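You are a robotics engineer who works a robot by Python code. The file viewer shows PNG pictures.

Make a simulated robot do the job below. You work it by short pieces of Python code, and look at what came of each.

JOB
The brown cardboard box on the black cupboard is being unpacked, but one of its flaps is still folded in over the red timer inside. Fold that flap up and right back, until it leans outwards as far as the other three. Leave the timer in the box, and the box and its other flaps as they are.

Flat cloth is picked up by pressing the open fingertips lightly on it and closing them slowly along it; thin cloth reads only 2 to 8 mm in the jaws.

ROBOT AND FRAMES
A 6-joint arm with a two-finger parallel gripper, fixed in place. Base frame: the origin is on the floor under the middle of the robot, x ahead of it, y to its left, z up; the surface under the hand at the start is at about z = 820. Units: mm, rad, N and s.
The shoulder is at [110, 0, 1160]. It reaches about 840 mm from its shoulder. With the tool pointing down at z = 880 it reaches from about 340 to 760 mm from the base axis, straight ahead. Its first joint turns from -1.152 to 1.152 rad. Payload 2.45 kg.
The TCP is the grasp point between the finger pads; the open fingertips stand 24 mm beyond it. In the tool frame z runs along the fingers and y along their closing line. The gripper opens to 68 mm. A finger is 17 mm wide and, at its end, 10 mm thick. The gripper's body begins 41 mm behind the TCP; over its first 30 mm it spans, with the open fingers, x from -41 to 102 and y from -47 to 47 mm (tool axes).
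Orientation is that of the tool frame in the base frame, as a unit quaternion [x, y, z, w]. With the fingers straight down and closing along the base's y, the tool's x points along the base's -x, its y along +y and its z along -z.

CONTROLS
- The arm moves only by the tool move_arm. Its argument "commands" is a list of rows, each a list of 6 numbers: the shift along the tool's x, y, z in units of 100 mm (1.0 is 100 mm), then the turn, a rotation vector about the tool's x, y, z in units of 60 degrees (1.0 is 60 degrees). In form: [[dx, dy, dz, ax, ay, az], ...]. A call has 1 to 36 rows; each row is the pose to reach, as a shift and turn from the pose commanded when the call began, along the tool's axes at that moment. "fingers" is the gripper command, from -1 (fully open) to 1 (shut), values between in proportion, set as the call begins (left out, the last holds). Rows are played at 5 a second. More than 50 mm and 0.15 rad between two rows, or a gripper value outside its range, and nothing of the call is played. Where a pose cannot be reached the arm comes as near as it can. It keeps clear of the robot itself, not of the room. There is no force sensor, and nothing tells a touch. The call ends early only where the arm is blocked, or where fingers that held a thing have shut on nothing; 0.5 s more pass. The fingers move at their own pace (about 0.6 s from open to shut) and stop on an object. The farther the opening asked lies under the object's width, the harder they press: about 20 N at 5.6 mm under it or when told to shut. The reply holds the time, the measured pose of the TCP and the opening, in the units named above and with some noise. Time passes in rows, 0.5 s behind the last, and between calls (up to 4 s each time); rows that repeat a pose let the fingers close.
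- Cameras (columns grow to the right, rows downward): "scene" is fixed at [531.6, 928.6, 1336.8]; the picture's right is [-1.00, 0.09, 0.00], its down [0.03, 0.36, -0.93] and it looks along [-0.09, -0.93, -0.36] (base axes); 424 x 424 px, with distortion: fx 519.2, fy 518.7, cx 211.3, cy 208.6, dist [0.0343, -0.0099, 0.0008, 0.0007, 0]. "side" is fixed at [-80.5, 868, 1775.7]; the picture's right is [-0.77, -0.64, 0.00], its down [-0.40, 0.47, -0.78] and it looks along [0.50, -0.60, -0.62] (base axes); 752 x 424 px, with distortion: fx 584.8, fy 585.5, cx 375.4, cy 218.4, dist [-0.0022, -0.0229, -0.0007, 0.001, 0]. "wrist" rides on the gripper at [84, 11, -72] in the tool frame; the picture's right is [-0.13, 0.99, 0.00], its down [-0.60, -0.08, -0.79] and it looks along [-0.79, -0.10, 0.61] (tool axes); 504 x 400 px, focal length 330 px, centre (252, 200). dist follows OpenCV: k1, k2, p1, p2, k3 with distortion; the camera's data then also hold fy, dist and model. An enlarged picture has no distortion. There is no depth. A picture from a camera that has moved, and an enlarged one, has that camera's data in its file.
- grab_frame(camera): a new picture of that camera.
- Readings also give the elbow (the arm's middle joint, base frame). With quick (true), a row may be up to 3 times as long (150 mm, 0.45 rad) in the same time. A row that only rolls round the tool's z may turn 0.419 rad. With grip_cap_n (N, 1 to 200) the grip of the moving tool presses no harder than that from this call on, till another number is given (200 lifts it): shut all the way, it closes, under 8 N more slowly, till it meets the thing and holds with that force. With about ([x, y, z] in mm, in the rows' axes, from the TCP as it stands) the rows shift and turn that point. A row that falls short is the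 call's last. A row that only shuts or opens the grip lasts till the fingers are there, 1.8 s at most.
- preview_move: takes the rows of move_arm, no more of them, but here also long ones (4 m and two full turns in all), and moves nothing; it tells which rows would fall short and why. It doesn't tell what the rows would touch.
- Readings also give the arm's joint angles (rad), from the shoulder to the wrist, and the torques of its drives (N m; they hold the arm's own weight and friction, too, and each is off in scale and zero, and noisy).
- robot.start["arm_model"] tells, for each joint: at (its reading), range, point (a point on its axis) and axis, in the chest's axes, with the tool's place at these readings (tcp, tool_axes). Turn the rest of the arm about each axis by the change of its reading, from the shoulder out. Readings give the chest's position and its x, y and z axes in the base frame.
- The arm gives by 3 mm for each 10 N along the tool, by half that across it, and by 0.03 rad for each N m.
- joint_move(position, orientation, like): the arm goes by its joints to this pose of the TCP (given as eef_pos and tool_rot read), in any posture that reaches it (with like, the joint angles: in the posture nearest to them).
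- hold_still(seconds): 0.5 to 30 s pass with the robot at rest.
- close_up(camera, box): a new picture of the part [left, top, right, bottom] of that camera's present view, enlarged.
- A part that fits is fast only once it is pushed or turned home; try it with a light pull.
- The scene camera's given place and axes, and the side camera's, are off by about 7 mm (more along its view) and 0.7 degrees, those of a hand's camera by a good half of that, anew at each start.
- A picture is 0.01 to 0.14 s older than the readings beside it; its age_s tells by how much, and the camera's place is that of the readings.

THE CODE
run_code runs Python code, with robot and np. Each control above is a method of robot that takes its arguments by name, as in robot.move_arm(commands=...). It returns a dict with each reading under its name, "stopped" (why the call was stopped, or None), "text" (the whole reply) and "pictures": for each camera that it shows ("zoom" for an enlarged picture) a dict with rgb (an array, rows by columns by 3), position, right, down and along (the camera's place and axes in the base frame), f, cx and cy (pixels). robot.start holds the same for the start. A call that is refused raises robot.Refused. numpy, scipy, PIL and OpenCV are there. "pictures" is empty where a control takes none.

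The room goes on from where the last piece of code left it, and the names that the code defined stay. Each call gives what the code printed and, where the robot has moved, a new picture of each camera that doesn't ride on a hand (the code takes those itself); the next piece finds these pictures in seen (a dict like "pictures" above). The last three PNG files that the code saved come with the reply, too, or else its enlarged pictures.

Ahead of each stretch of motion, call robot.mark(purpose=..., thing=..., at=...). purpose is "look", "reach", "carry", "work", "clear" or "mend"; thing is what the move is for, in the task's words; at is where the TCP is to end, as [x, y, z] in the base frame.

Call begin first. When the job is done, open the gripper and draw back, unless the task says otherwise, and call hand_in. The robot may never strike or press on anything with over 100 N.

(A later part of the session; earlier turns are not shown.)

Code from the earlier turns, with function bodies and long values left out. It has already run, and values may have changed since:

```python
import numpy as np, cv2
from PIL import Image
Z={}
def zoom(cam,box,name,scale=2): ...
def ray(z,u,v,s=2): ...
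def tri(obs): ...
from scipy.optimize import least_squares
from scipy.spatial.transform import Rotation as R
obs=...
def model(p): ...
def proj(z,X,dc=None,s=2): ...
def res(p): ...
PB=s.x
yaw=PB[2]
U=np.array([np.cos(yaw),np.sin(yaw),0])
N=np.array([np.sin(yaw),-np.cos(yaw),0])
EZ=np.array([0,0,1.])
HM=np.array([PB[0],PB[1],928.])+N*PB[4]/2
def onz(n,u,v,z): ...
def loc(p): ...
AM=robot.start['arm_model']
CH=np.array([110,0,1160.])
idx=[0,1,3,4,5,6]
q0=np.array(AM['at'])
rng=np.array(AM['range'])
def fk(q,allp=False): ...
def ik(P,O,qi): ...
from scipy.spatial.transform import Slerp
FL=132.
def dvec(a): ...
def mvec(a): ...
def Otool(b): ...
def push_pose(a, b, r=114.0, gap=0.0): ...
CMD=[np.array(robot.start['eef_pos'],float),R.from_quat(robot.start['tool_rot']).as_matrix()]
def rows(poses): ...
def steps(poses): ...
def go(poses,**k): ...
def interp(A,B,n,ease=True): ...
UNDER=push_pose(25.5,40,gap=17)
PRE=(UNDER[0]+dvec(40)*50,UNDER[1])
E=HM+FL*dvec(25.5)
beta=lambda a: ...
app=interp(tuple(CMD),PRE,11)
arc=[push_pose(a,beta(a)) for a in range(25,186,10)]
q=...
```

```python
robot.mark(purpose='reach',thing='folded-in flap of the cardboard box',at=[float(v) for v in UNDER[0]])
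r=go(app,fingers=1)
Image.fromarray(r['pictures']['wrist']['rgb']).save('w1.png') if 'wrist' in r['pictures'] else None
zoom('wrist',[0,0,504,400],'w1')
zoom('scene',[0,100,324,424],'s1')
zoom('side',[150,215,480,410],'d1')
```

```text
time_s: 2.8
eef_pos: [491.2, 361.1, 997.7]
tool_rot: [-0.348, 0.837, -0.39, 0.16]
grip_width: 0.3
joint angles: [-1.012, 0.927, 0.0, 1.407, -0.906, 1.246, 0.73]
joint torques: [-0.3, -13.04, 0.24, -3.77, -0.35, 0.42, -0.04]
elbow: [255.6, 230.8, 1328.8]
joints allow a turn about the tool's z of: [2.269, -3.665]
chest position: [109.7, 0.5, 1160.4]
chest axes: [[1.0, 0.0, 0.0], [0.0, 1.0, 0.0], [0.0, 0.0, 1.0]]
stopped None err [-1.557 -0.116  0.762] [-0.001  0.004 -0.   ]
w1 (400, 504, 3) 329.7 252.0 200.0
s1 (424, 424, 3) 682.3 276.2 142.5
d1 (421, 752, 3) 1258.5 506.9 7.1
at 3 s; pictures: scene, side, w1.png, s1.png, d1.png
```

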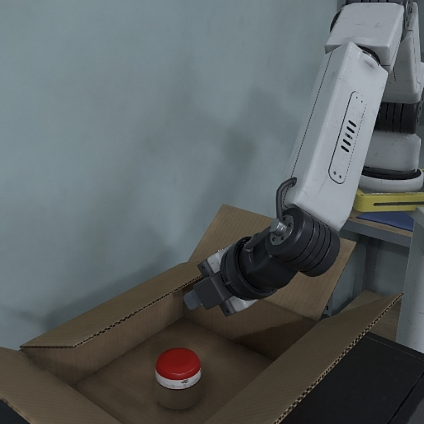

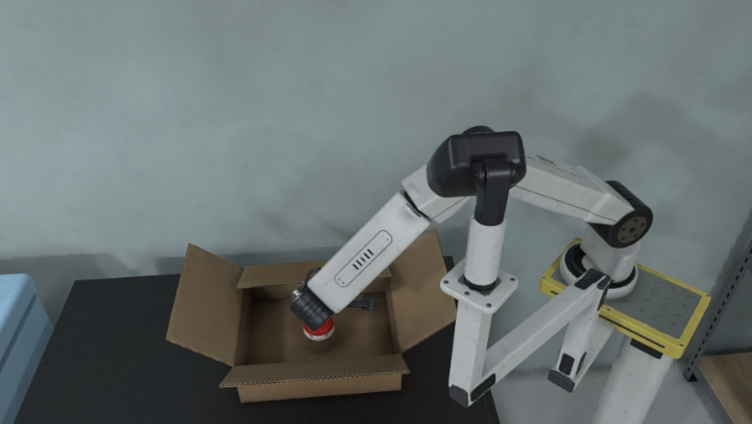

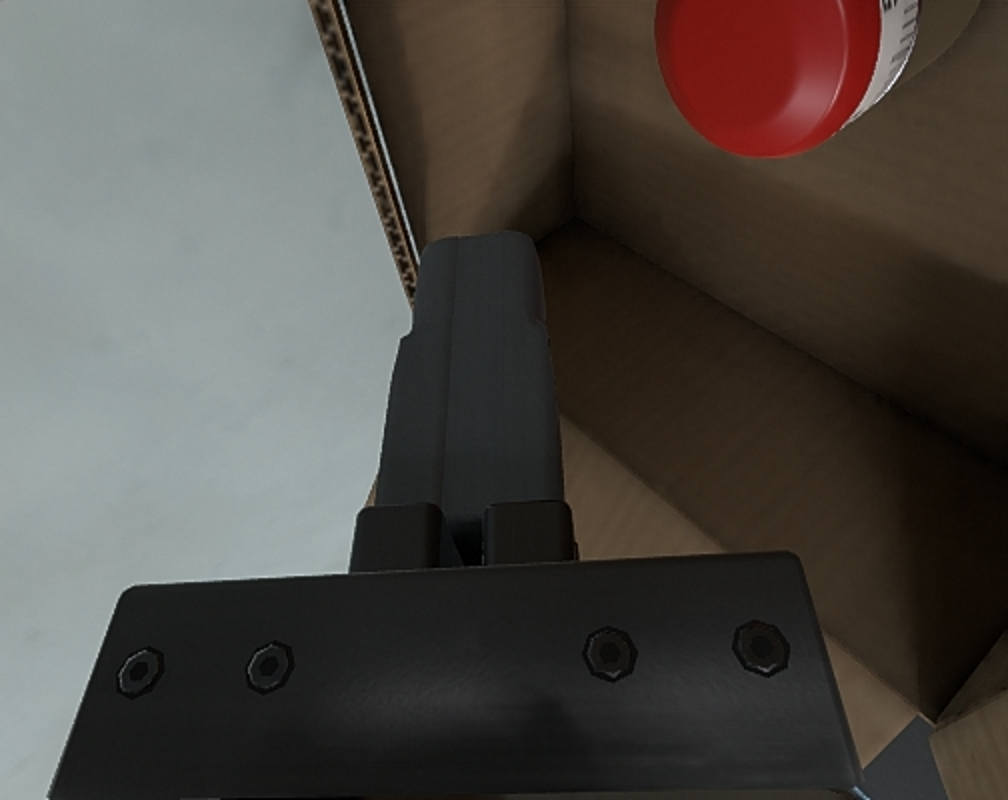

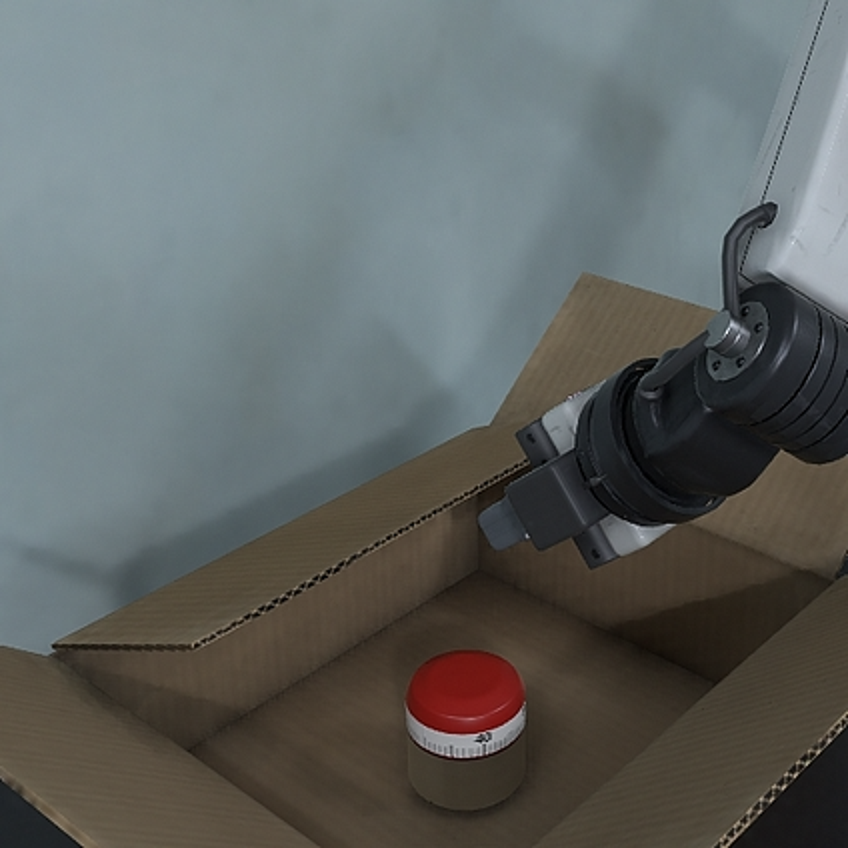

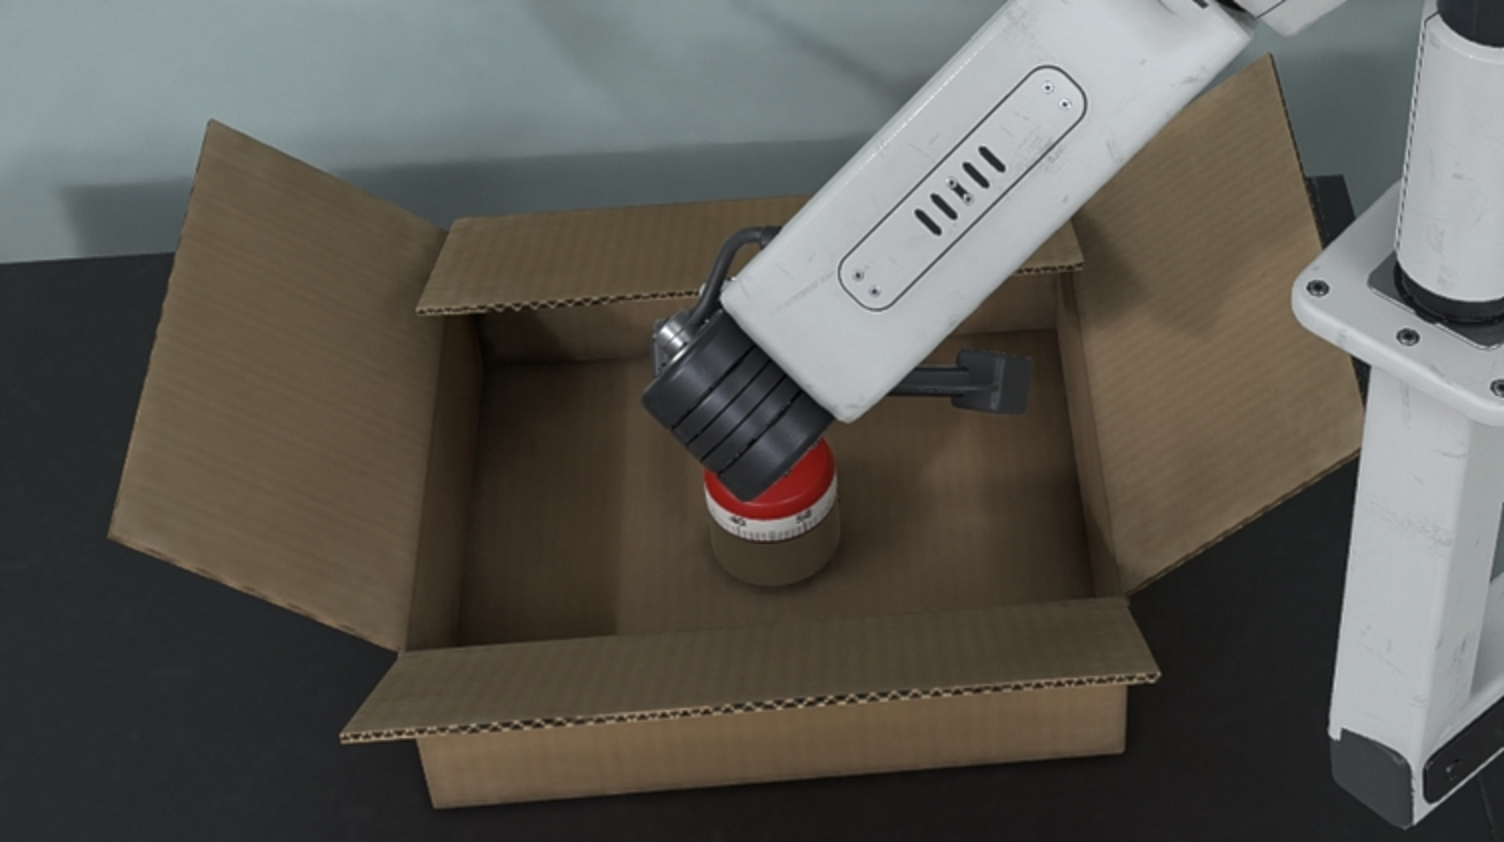

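```python
def overlay(name,angles,dc=None,extra=[]):
    z=Z[name];im=cv2.resize(z['rgb'],None,fx=2,fy=2,interpolation=cv2.INTER_CUBIC).copy()
    def line(A,B,col):
        for t in np.linspace(0,1,40):
            X=A+(B-A)*t
            if (X-z['position'])@z['along']>20:
                p=proj(z,X,dc)
                if np.all(np.abs(p)<5000): cv2.circle(im,(int(round(p[0])),int(round(p[1]))),1,col,-1)
    h=149.5
    line(HM-U*h,HM+U*h,(0,255,255))
    for a,col in zip(angles,[(0,255,0),(255,255,0),(255,0,255),(255,128,0),(255,255,255)]):
        e=HM+FL*dvec(a);line(e-U*h,e+U*h,col);line(HM-U*h,e-U*h,col);line(HM+U*h,e+U*h,col)
    for X in extra:
        p=proj(z,X,dc);cv2.circle(im,(int(p[0]),int(p[1])),3,(255,255,255),1)
    Image.fromarray(im).save(name+'_o.png')
Pm=np.array(r['eef_pos']);Om=R.from_quat(r['tool_rot']).as_matrix()
tips=[Pm+Om@np.array([x,y,24.]) for x in(-8.5,8.5) for y in(-10,0,10)]
overlay('w1',[25.5],None,tips);overlay('s1',[25.5],PB[18:24],tips)
```

```text
at 3 s; pictures: w1_o.png, s1_o.png
```

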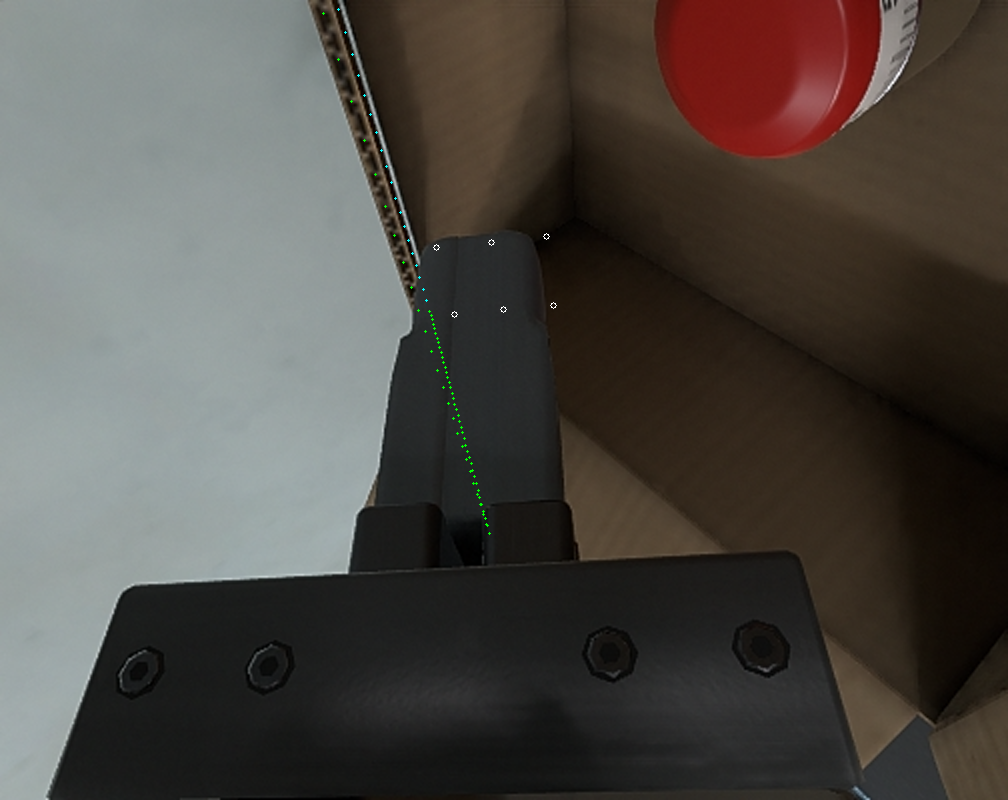

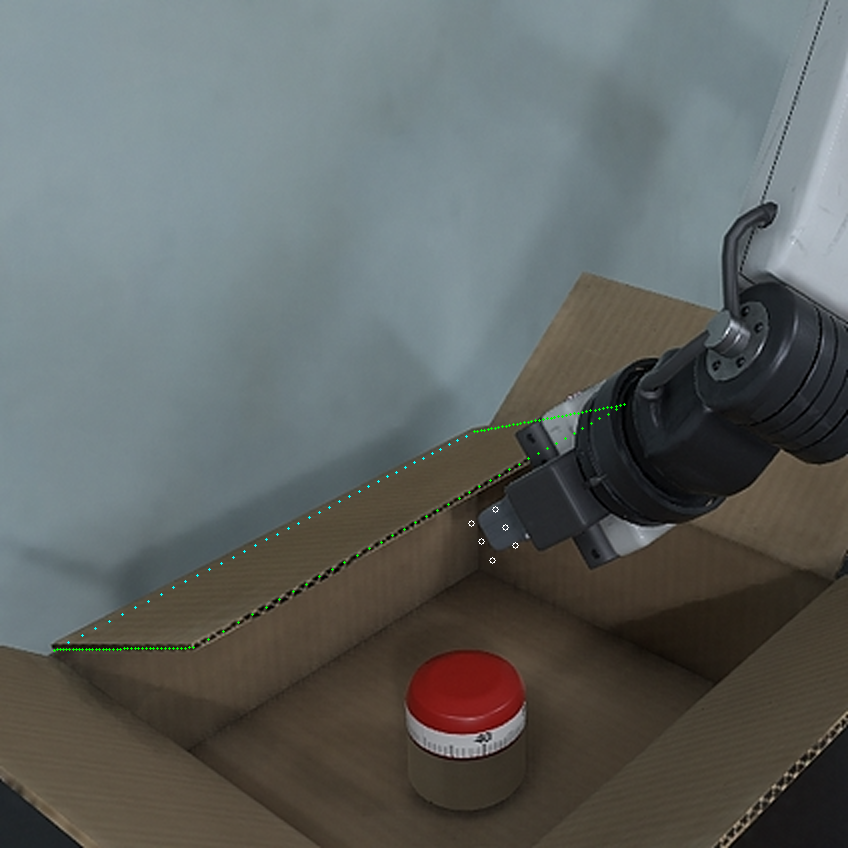

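```python
r=go(interp(PRE,UNDER,3))
seg=[push_pose(27,40,gap=8)]+[push_pose(a,beta(a)) for a in (29,35,42,49,56,63,70)]
print(steps(seg).max(0))
robot.mark(purpose='work',thing='folded-in flap of the cardboard box',at=[float(v) for v in seg[-1][0]])
r=go(seg)
zoom('wrist',[0,0,504,400],'w2')
zoom('scene',[0,100,324,424],'s2')
zoom('side',[150,215,480,410],'d2')
overlay('w2',[70]);overlay('s2',[70],PB[18:24]);overlay('d2',[70],PB[24:30])
```

```text
time_s: 3.7
eef_pos: [518.7, 333.4, 964.1]
tool_rot: [-0.347, 0.837, -0.39, 0.16]
grip_width: 0.3
joint angles: [-0.939, 0.981, 0.0, 1.421, -0.967, 1.166, 0.756]
joint torques: [-0.01, -12.8, 0.27, -3.64, -0.45, 0.38, 0.0]
elbow: [273.9, 224.1, 1312.1]
joints allow a turn about the tool's z of: [2.094, -3.665]
chest position: [109.7, 0.5, 1160.4]
chest axes: [[1.0, 0.0, 0.0], [0.0, 1.0, 0.0], [0.0, 0.0, 1.0]]
stopped None err [-1.168 -0.76  -0.699] [-0.001  0.003 -0.002]
[14.88  0.05]
time_s: 5.8
eef_pos: [569.1, 284.4, 1046.8]
tool_rot: [-0.363, 0.874, -0.298, 0.126]
grip_width: 0.3
joint angles: [-0.756, 0.747, 0.0, 1.48, -0.784, 1.049, 0.422]
joint torques: [-0.25, -11.98, 0.25, -4.34, -0.47, 0.24, 0.03]
elbow: [281.6, 162.0, 1370.8]
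joints allow a turn about the tool's z of: [2.443, -3.316]
chest position: [109.7, 0.5, 1160.4]
chest axes: [[1.0, 0.0, 0.0], [0.0, 1.0, 0.0], [0.0, 0.0, 1.0]]
stopped None err [-0.203 -0.427  1.11 ] [ 0.003 -0.003  0.002]
w2 (400, 504, 3) 329.7 252.0 200.0
s2 (424, 424, 3) 682.3 276.2 142.5
d2 (421, 752, 3) 1258.5 506.9 7.1
at 6 s; pictures: scene, side, w2_o.png, s2_o.png, d2_o.png
```

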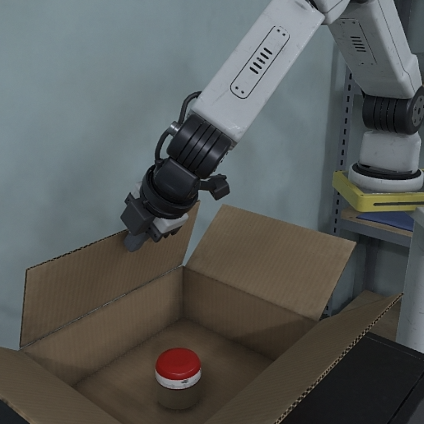

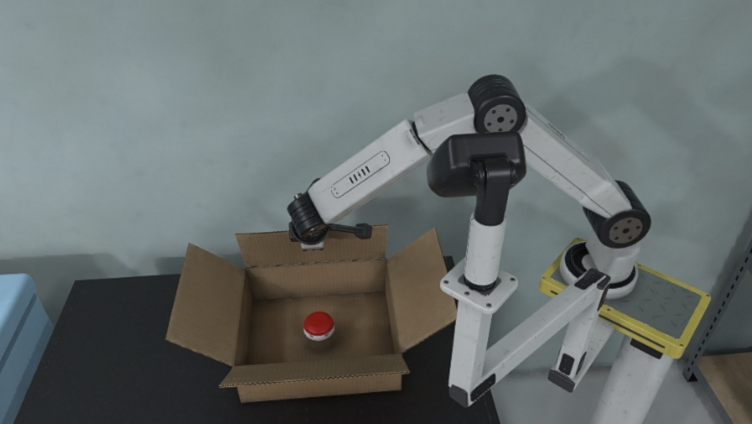

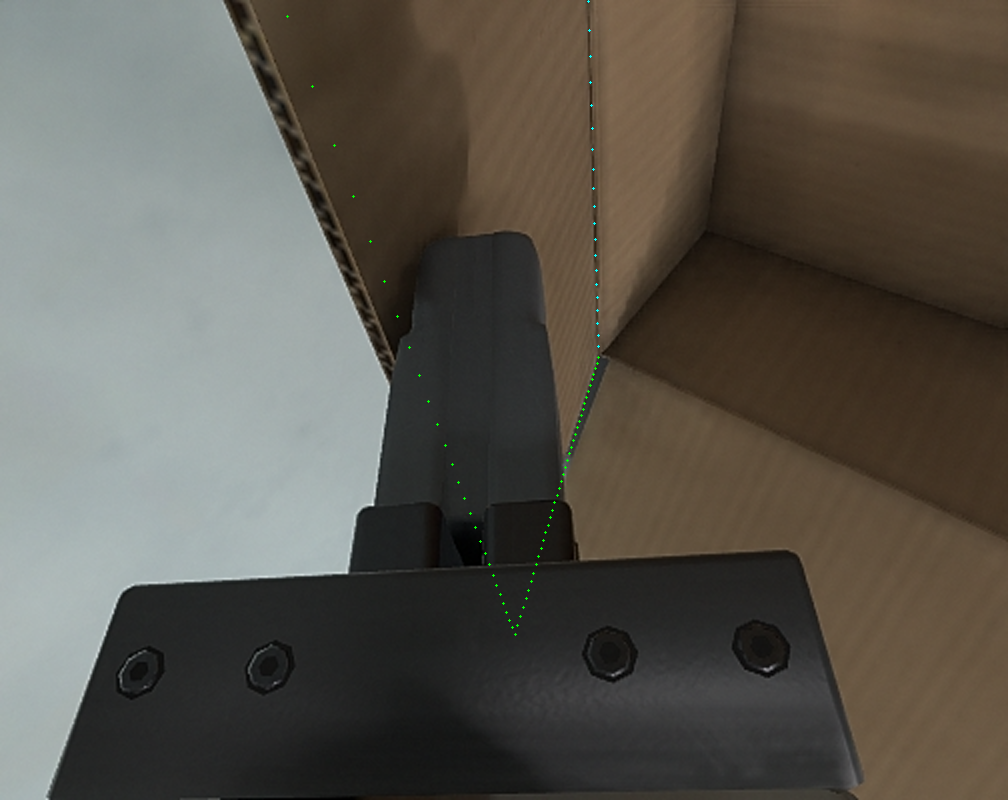

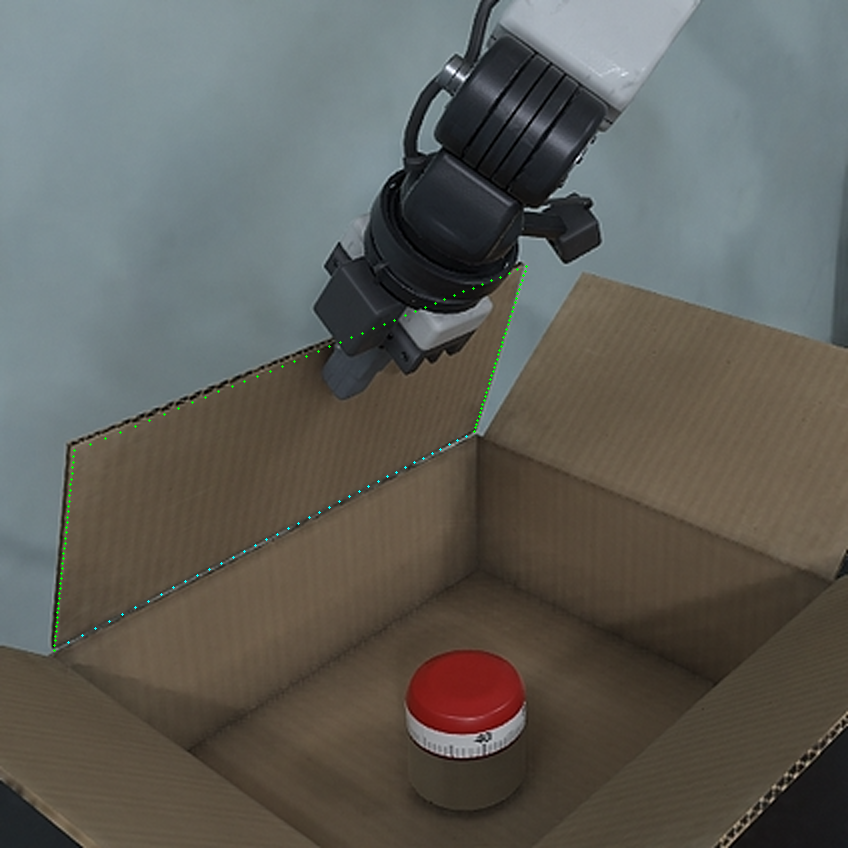

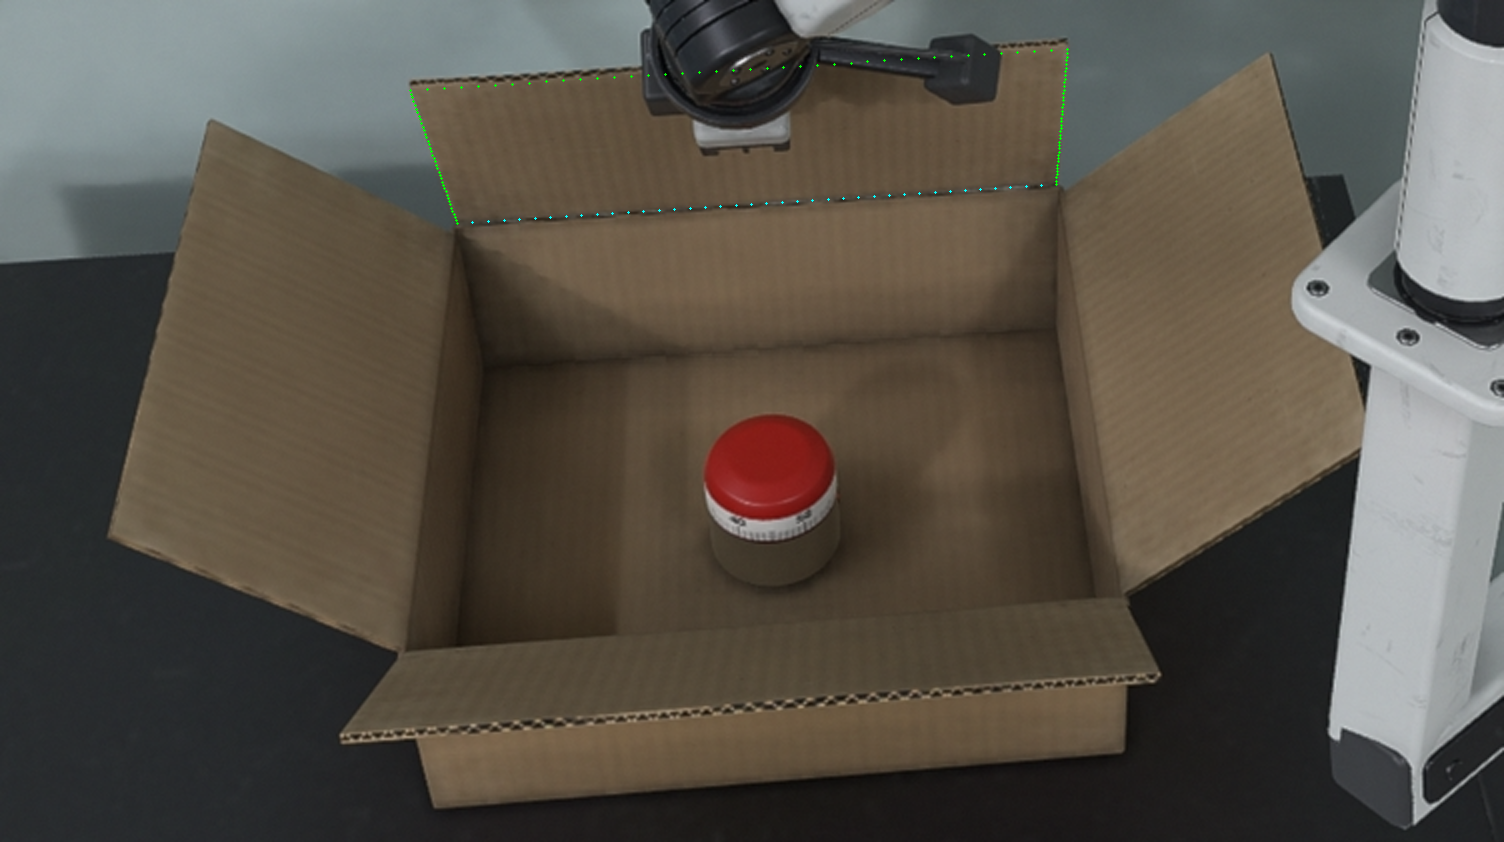

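```python
def boxshift():
    z=robot.close_up(camera='side',box=[150,215,480,410])['pictures']['zoom']
    a=cv2.cvtColor(Z['dA']['rgb'],cv2.COLOR_RGB2GRAY);b=cv2.cvtColor(z['rgb'],cv2.COLOR_RGB2GRAY);out=[]
    for (x0,y0,x1,y1) in[(160,340,250,410),(520,320,595,385)]:
        m=cv2.matchTemplate(b,a[y0:y1,x0:x1],cv2.TM_CCOEFF_NORMED);_,v,_,l=cv2.minMaxLoc(m);out.append((l[0]-x0,l[1]-y0))
    return np.array(out)
seg1=[push_pose(a,beta(a)) for a in (77,85,93,101,108)]
seg2=[push_pose(a,beta(a)) for a in (115,123,131,138,143)]
robot.mark(purpose='work',thing='folded-in flap of the cardboard box',at=[float(v) for v in seg2[-1][0]])
r=go(seg1)
bs=boxshift();print('box shift px',bs)
if np.abs(bs).max()<=3:
    r=go(seg2);print(boxshift())
zoom('wrist',[0,0,504,400],'w3')
zoom('scene',[0,100,324,424],'s3')
zoom('side',[150,190,480,385],'d3')
overlay('w3',[143]);overlay('s3',[143],PB[18:24]);overlay('d3',[143],PB[24:30])
```

```text
time_s: 7.4
eef_pos: [624.7, 228.6, 1055.6]
tool_rot: [-0.376, 0.907, -0.176, 0.072]
grip_width: 0.3
joint angles: [-0.534, 0.74, 0.0, 1.379, -0.456, 0.974, -0.005]
joint torques: [0.09, -11.81, 0.28, -4.61, -0.35, -0.06, 0.02]
elbow: [309.3, 120.0, 1375.2]
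joints allow a turn about the tool's z of: [2.967, -2.967]
chest position: [109.7, 0.5, 1160.4]
chest axes: [[1.0, 0.0, 0.0], [0.0, 1.0, 0.0], [0.0, 0.0, 1.0]]
stopped None err [ 0.244 -1.187  0.314] [ 0.002  0.005 -0.001]
box shift px [[0 0]
 [0 0]]
time_s: 8.8
eef_pos: [669.5, 185.1, 1020.6]
tool_rot: [-0.383, 0.921, -0.062, 0.027]
grip_width: 0.3
joint angles: [-0.356, 0.888, 0.0, 1.189, -0.143, 1.014, -0.36]
joint torques: [0.01, -13.81, 0.26, -4.82, -0.19, -0.09, 0.03]
elbow: [355.8, 89.9, 1340.6]
joints allow a turn about the tool's z of: [3.316, -2.618]
chest position: [109.7, 0.5, 1160.4]
chest axes: [[1.0, 0.0, 0.0], [0.0, 1.0, 0.0], [0.0, 0.0, 1.0]]
stopped None err [ 0.793 -0.527 -0.734] [ 0.003 -0.     0.002]
[[0 0]
 [0 0]]
w3 (400, 504, 3) 329.7 252.0 200.0
s3 (424, 424, 3) 682.3 276.2 142.5
d3 (421, 752, 3) 1259.5 506.9 60.9
at 9 s; pictures: scene, side, w3_o.png, s3_o.png, d3_o.png
```

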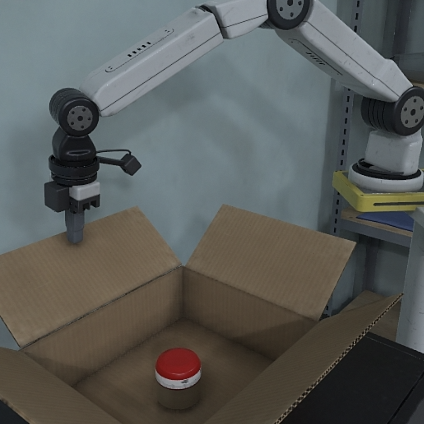

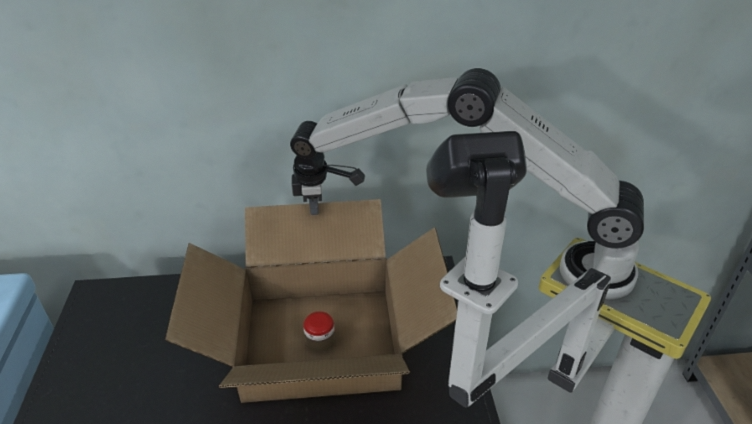

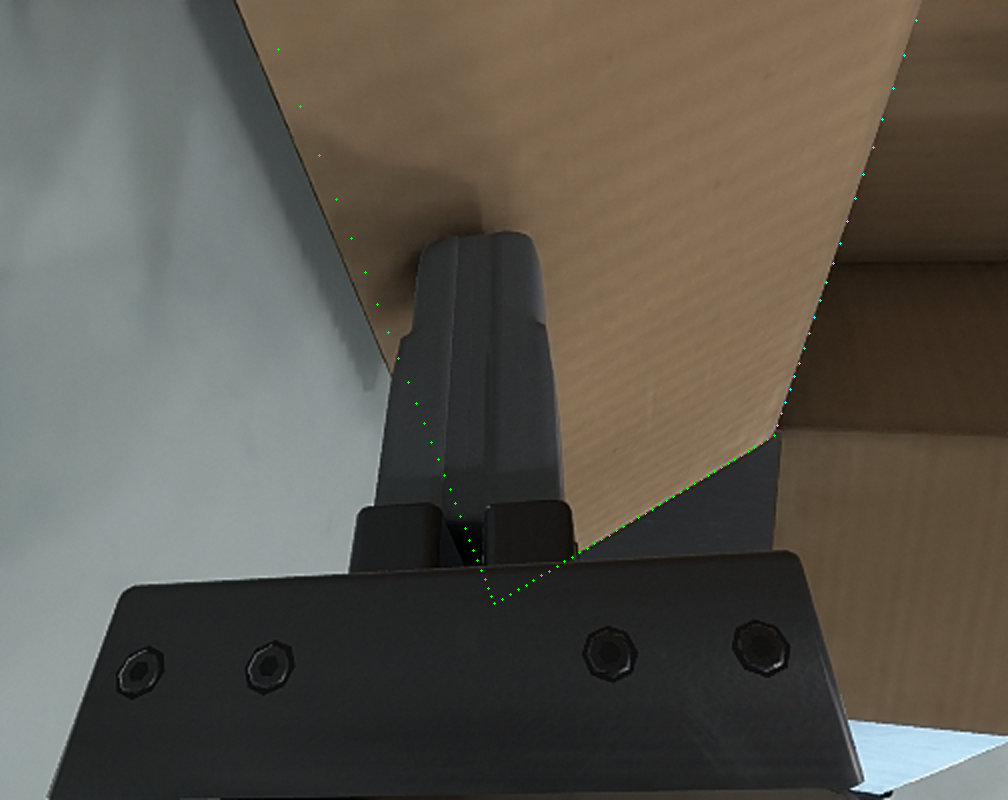

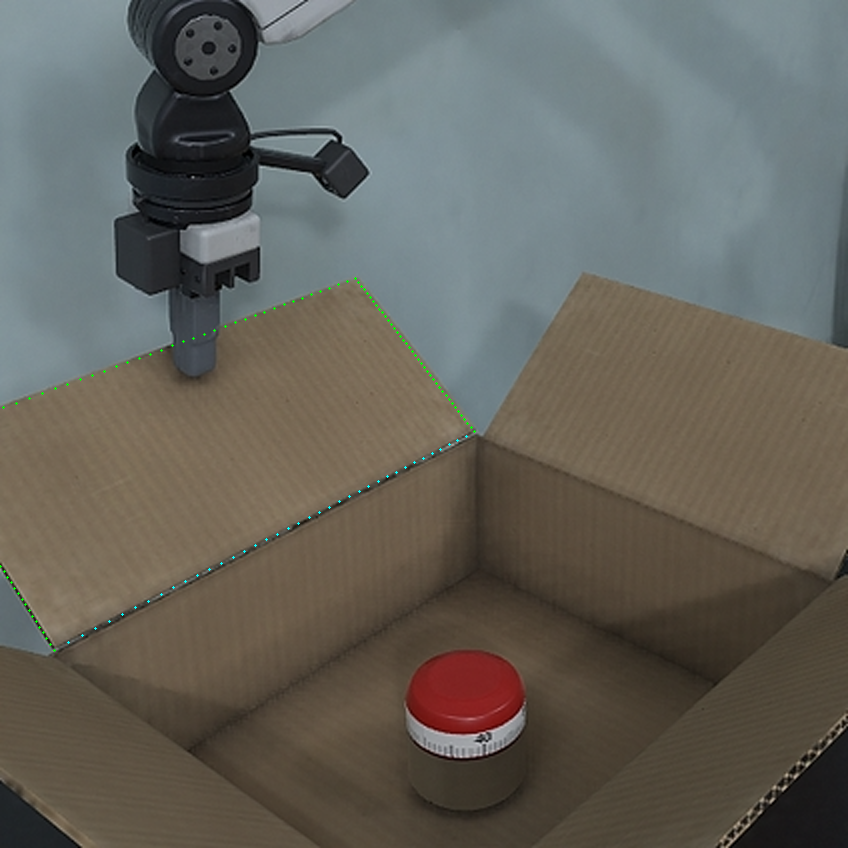

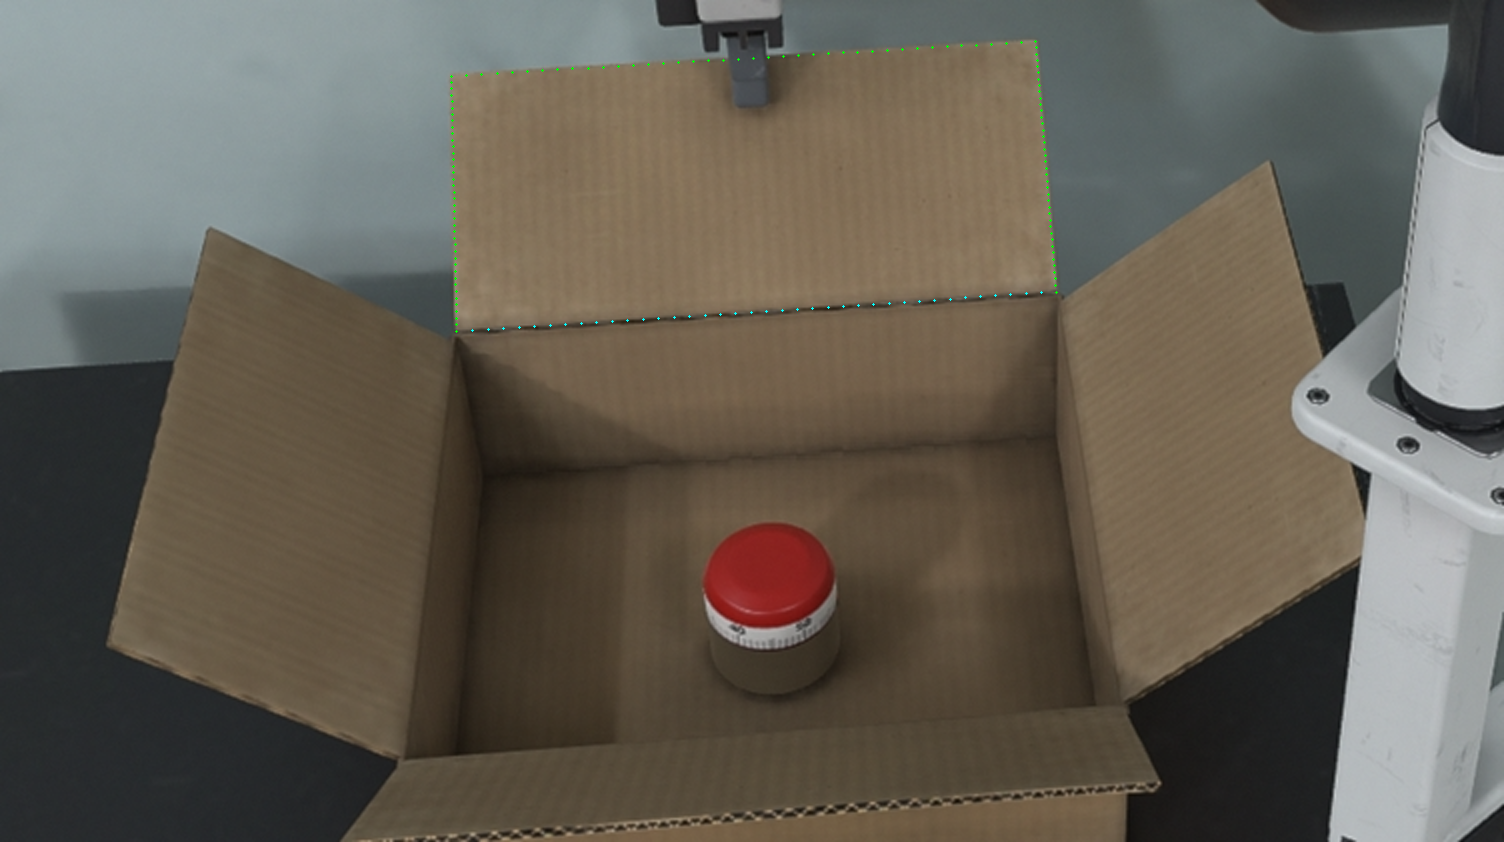

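```python
seg=[push_pose(a,beta(143)) for a in (138,130,122)]
robot.mark(purpose='clear',thing='folded-back flap of the cardboard box',at=[float(v) for v in seg[-1][0]])
r=go(seg)
zoom('wrist',[0,0,504,400],'w4')
zoom('scene',[0,100,324,424],'s4')
zoom('side',[150,190,480,385],'d4')
overlay('w4',[143,133,123]);overlay('s4',[143,133,123],PB[18:24]);overlay('d4',[143,133,123],PB[24:30])
```

```text
time_s: 9.9
eef_pos: [644.8, 209.0, 1047.4]
tool_rot: [-0.383, 0.921, -0.062, 0.027]
grip_width: 0.3
joint angles: [-0.41, 0.803, 0.0, 1.257, -0.147, 1.033, -0.305]
joint torques: [0.56, -12.41, 0.28, -5.28, -0.02, 0.06, -0.06]
elbow: [337.5, 99.5, 1357.9]
joints allow a turn about the tool's z of: [3.316, -2.618]
chest position: [109.7, 0.5, 1160.4]
chest axes: [[1.0, 0.0, 0.0], [0.0, 1.0, 0.0], [0.0, 0.0, 1.0]]
stopped None err [-1.004  0.517 -0.124] [ 0.003 -0.     0.002]
w4 (400, 504, 3) 329.7 252.0 200.0
s4 (424, 424, 3) 682.3 276.2 142.5
d4 (421, 752, 3) 1259.5 506.9 60.9
at 10 s; pictures: scene, side, w4_o.png, s4_o.png, d4_o.png
```

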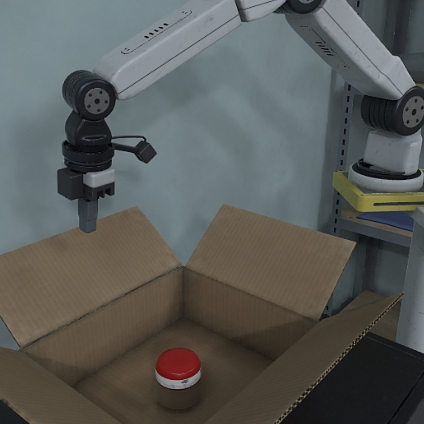

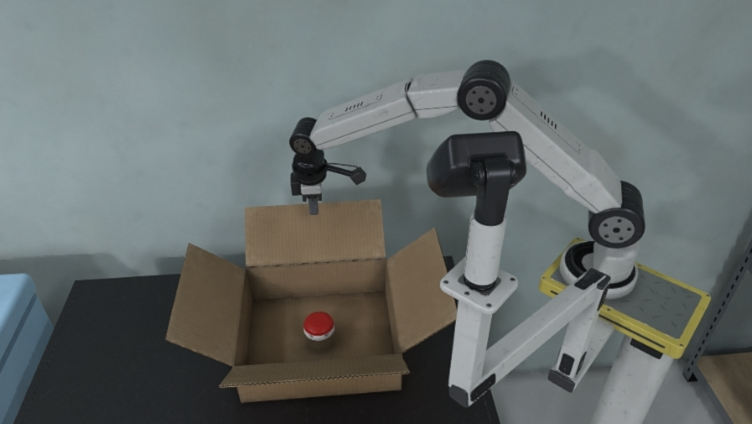

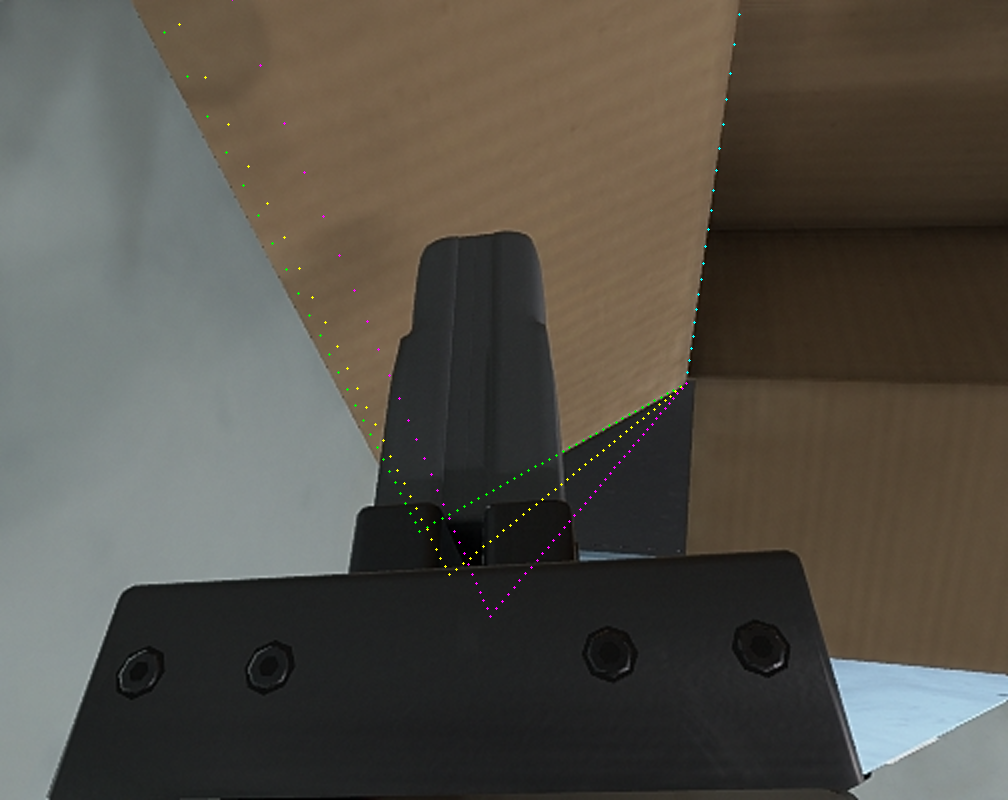

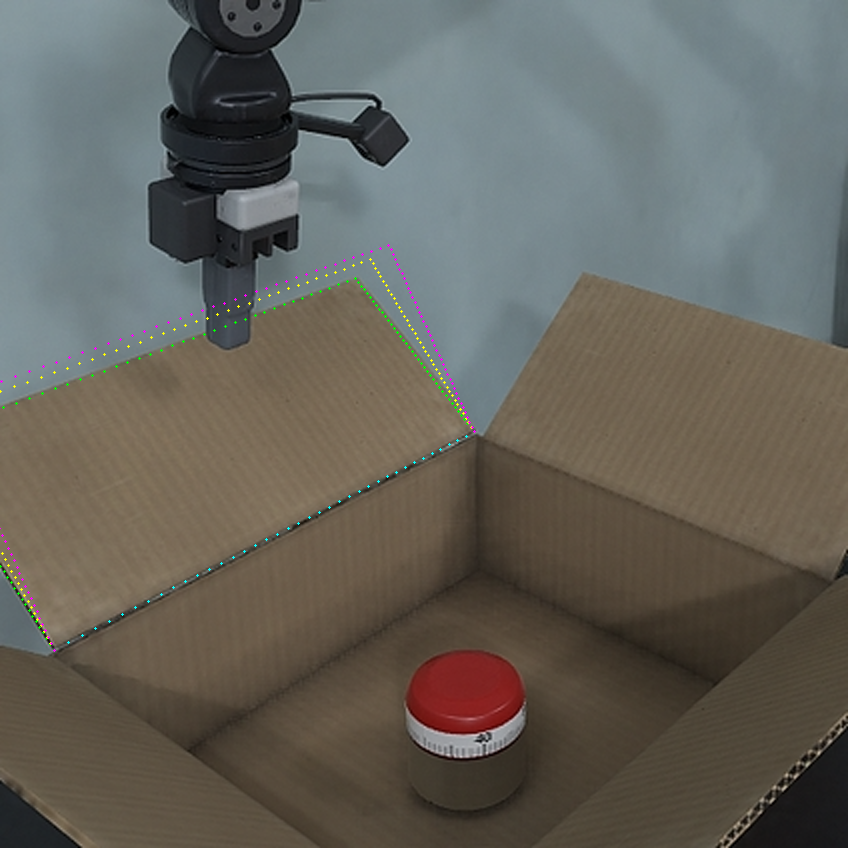

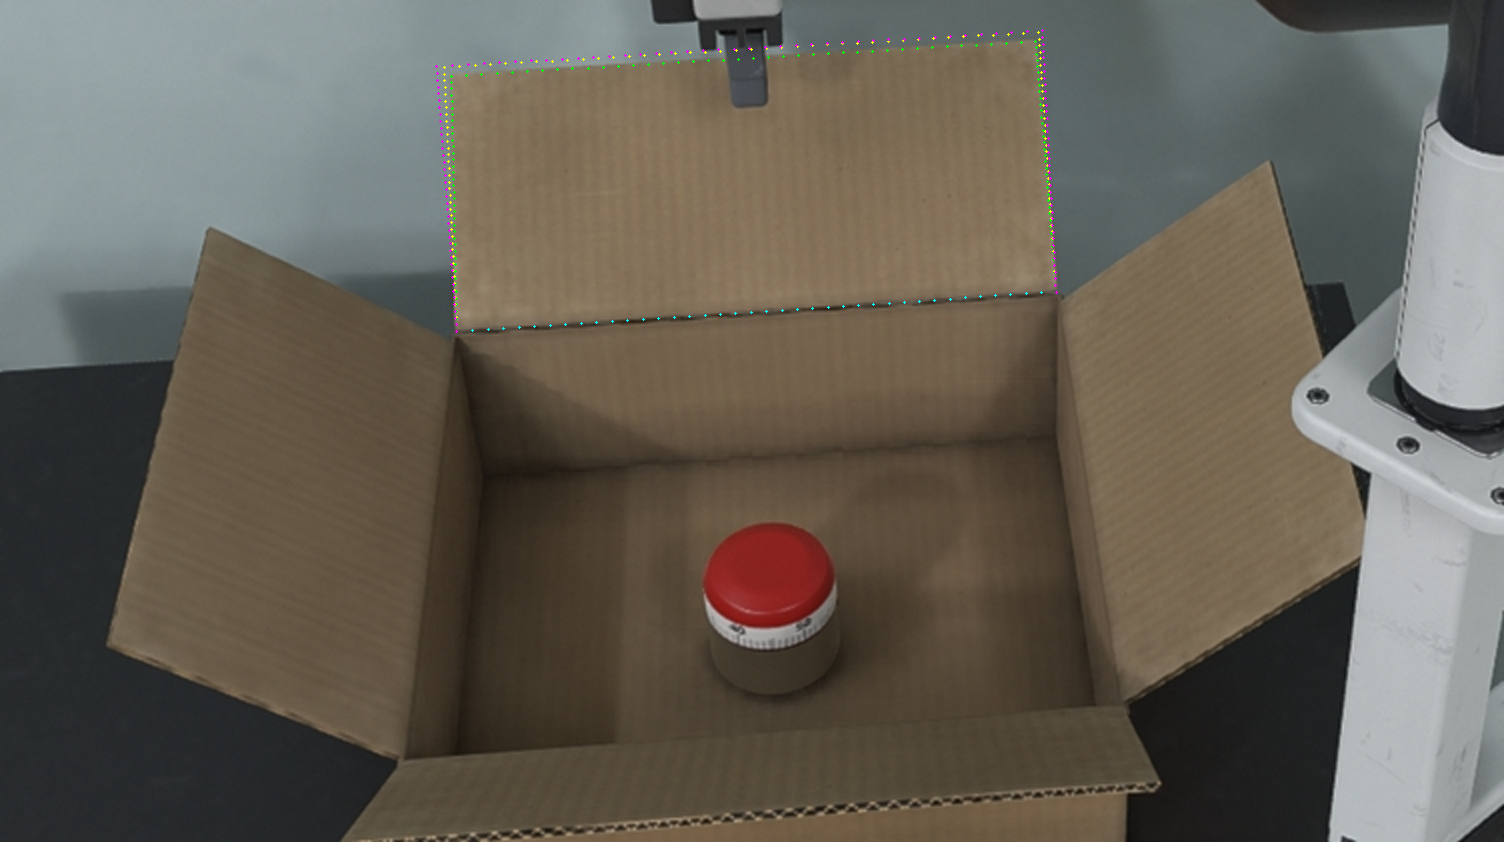

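```python
T=lambda a,b:tri([('s4',*a),('d4',*b)])[0]
tip=T((355,279),(1036,40));hin=T((475,433),(1056,292))
tip2=T((584,272),(1270,161));hin2=T((483,437),(1062,298))
ang=lambda d,o:180-np.degrees(np.arctan2(d[2],d@o))
print('folded flap',loc(tip),loc(hin),ang(tip-hin,N))
print('right flap',loc(tip2),loc(hin2),ang(tip2-hin2,-U))
g=lambda k:tri(obs[k])[0]
print('near flap',ang(g('neartipR')-g('nearhingeR'),-N),'left flap',ang(g('LflapNear')-g('nearhingeL'),U))
```

```text
folded flap [-148.872  104.982 1008.514] [-149.712   -0.486  927.845] 142.58875498081096
right flap [-251.17    -9.528 1012.343] [-152.526   -4.203  925.805] 138.74004464183878
near flap 141.16694678020917 left flap 140.92439494671777
at 10 s; pictures: none, as the robot has not moved
```

```python
END=(CMD[0]+EZ*125-N*55-U*35,CMD[1])
seg=interp(tuple(CMD),END,5)
print(steps(seg).max(0),robot.preview_move(commands=rows(seg))['text'])
robot.mark(purpose='clear',thing='cardboard box',at=[float(v) for v in END[0]])
r=go(seg,fingers=-1)
print(boxshift())
zoom('scene',[0,100,324,424],'s5')
zoom('side',[150,190,480,385],'d5')
overlay('s5',[143],PB[18:24]);overlay('d5',[143],PB[24:30])
```

```text
[34.963  0.   ] every row is in reach
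time_s: 11.4
eef_pos: [583.1, 222.7, 1172.5]
tool_rot: [-0.384, 0.921, -0.062, 0.026]
grip_width: 67.5
joint angles: [-0.483, 0.506, 0.0, 1.372, -0.138, 1.225, -0.26]
joint torques: [-0.2, -11.31, 0.3, -4.95, -0.09, -0.03, 0.04]
elbow: [268.0, 80.4, 1423.7]
joints allow a turn about the tool's z of: [3.142, -2.618]
chest position: [109.7, 0.5, 1160.4]
chest axes: [[1.0, 0.0, 0.0], [0.0, 1.0, 0.0], [0.0, 0.0, 1.0]]
stopped None err [ 0.95   0.14  -0.024] [0.002 0.002 0.004]
[[0 0]
 [0 0]]
s5 (424, 424, 3) 682.3 276.2 142.5
d5 (421, 752, 3) 1259.5 506.9 60.9
at 11 s; pictures: scene, side, d5.png, s5_o.png, d5_o.png
```

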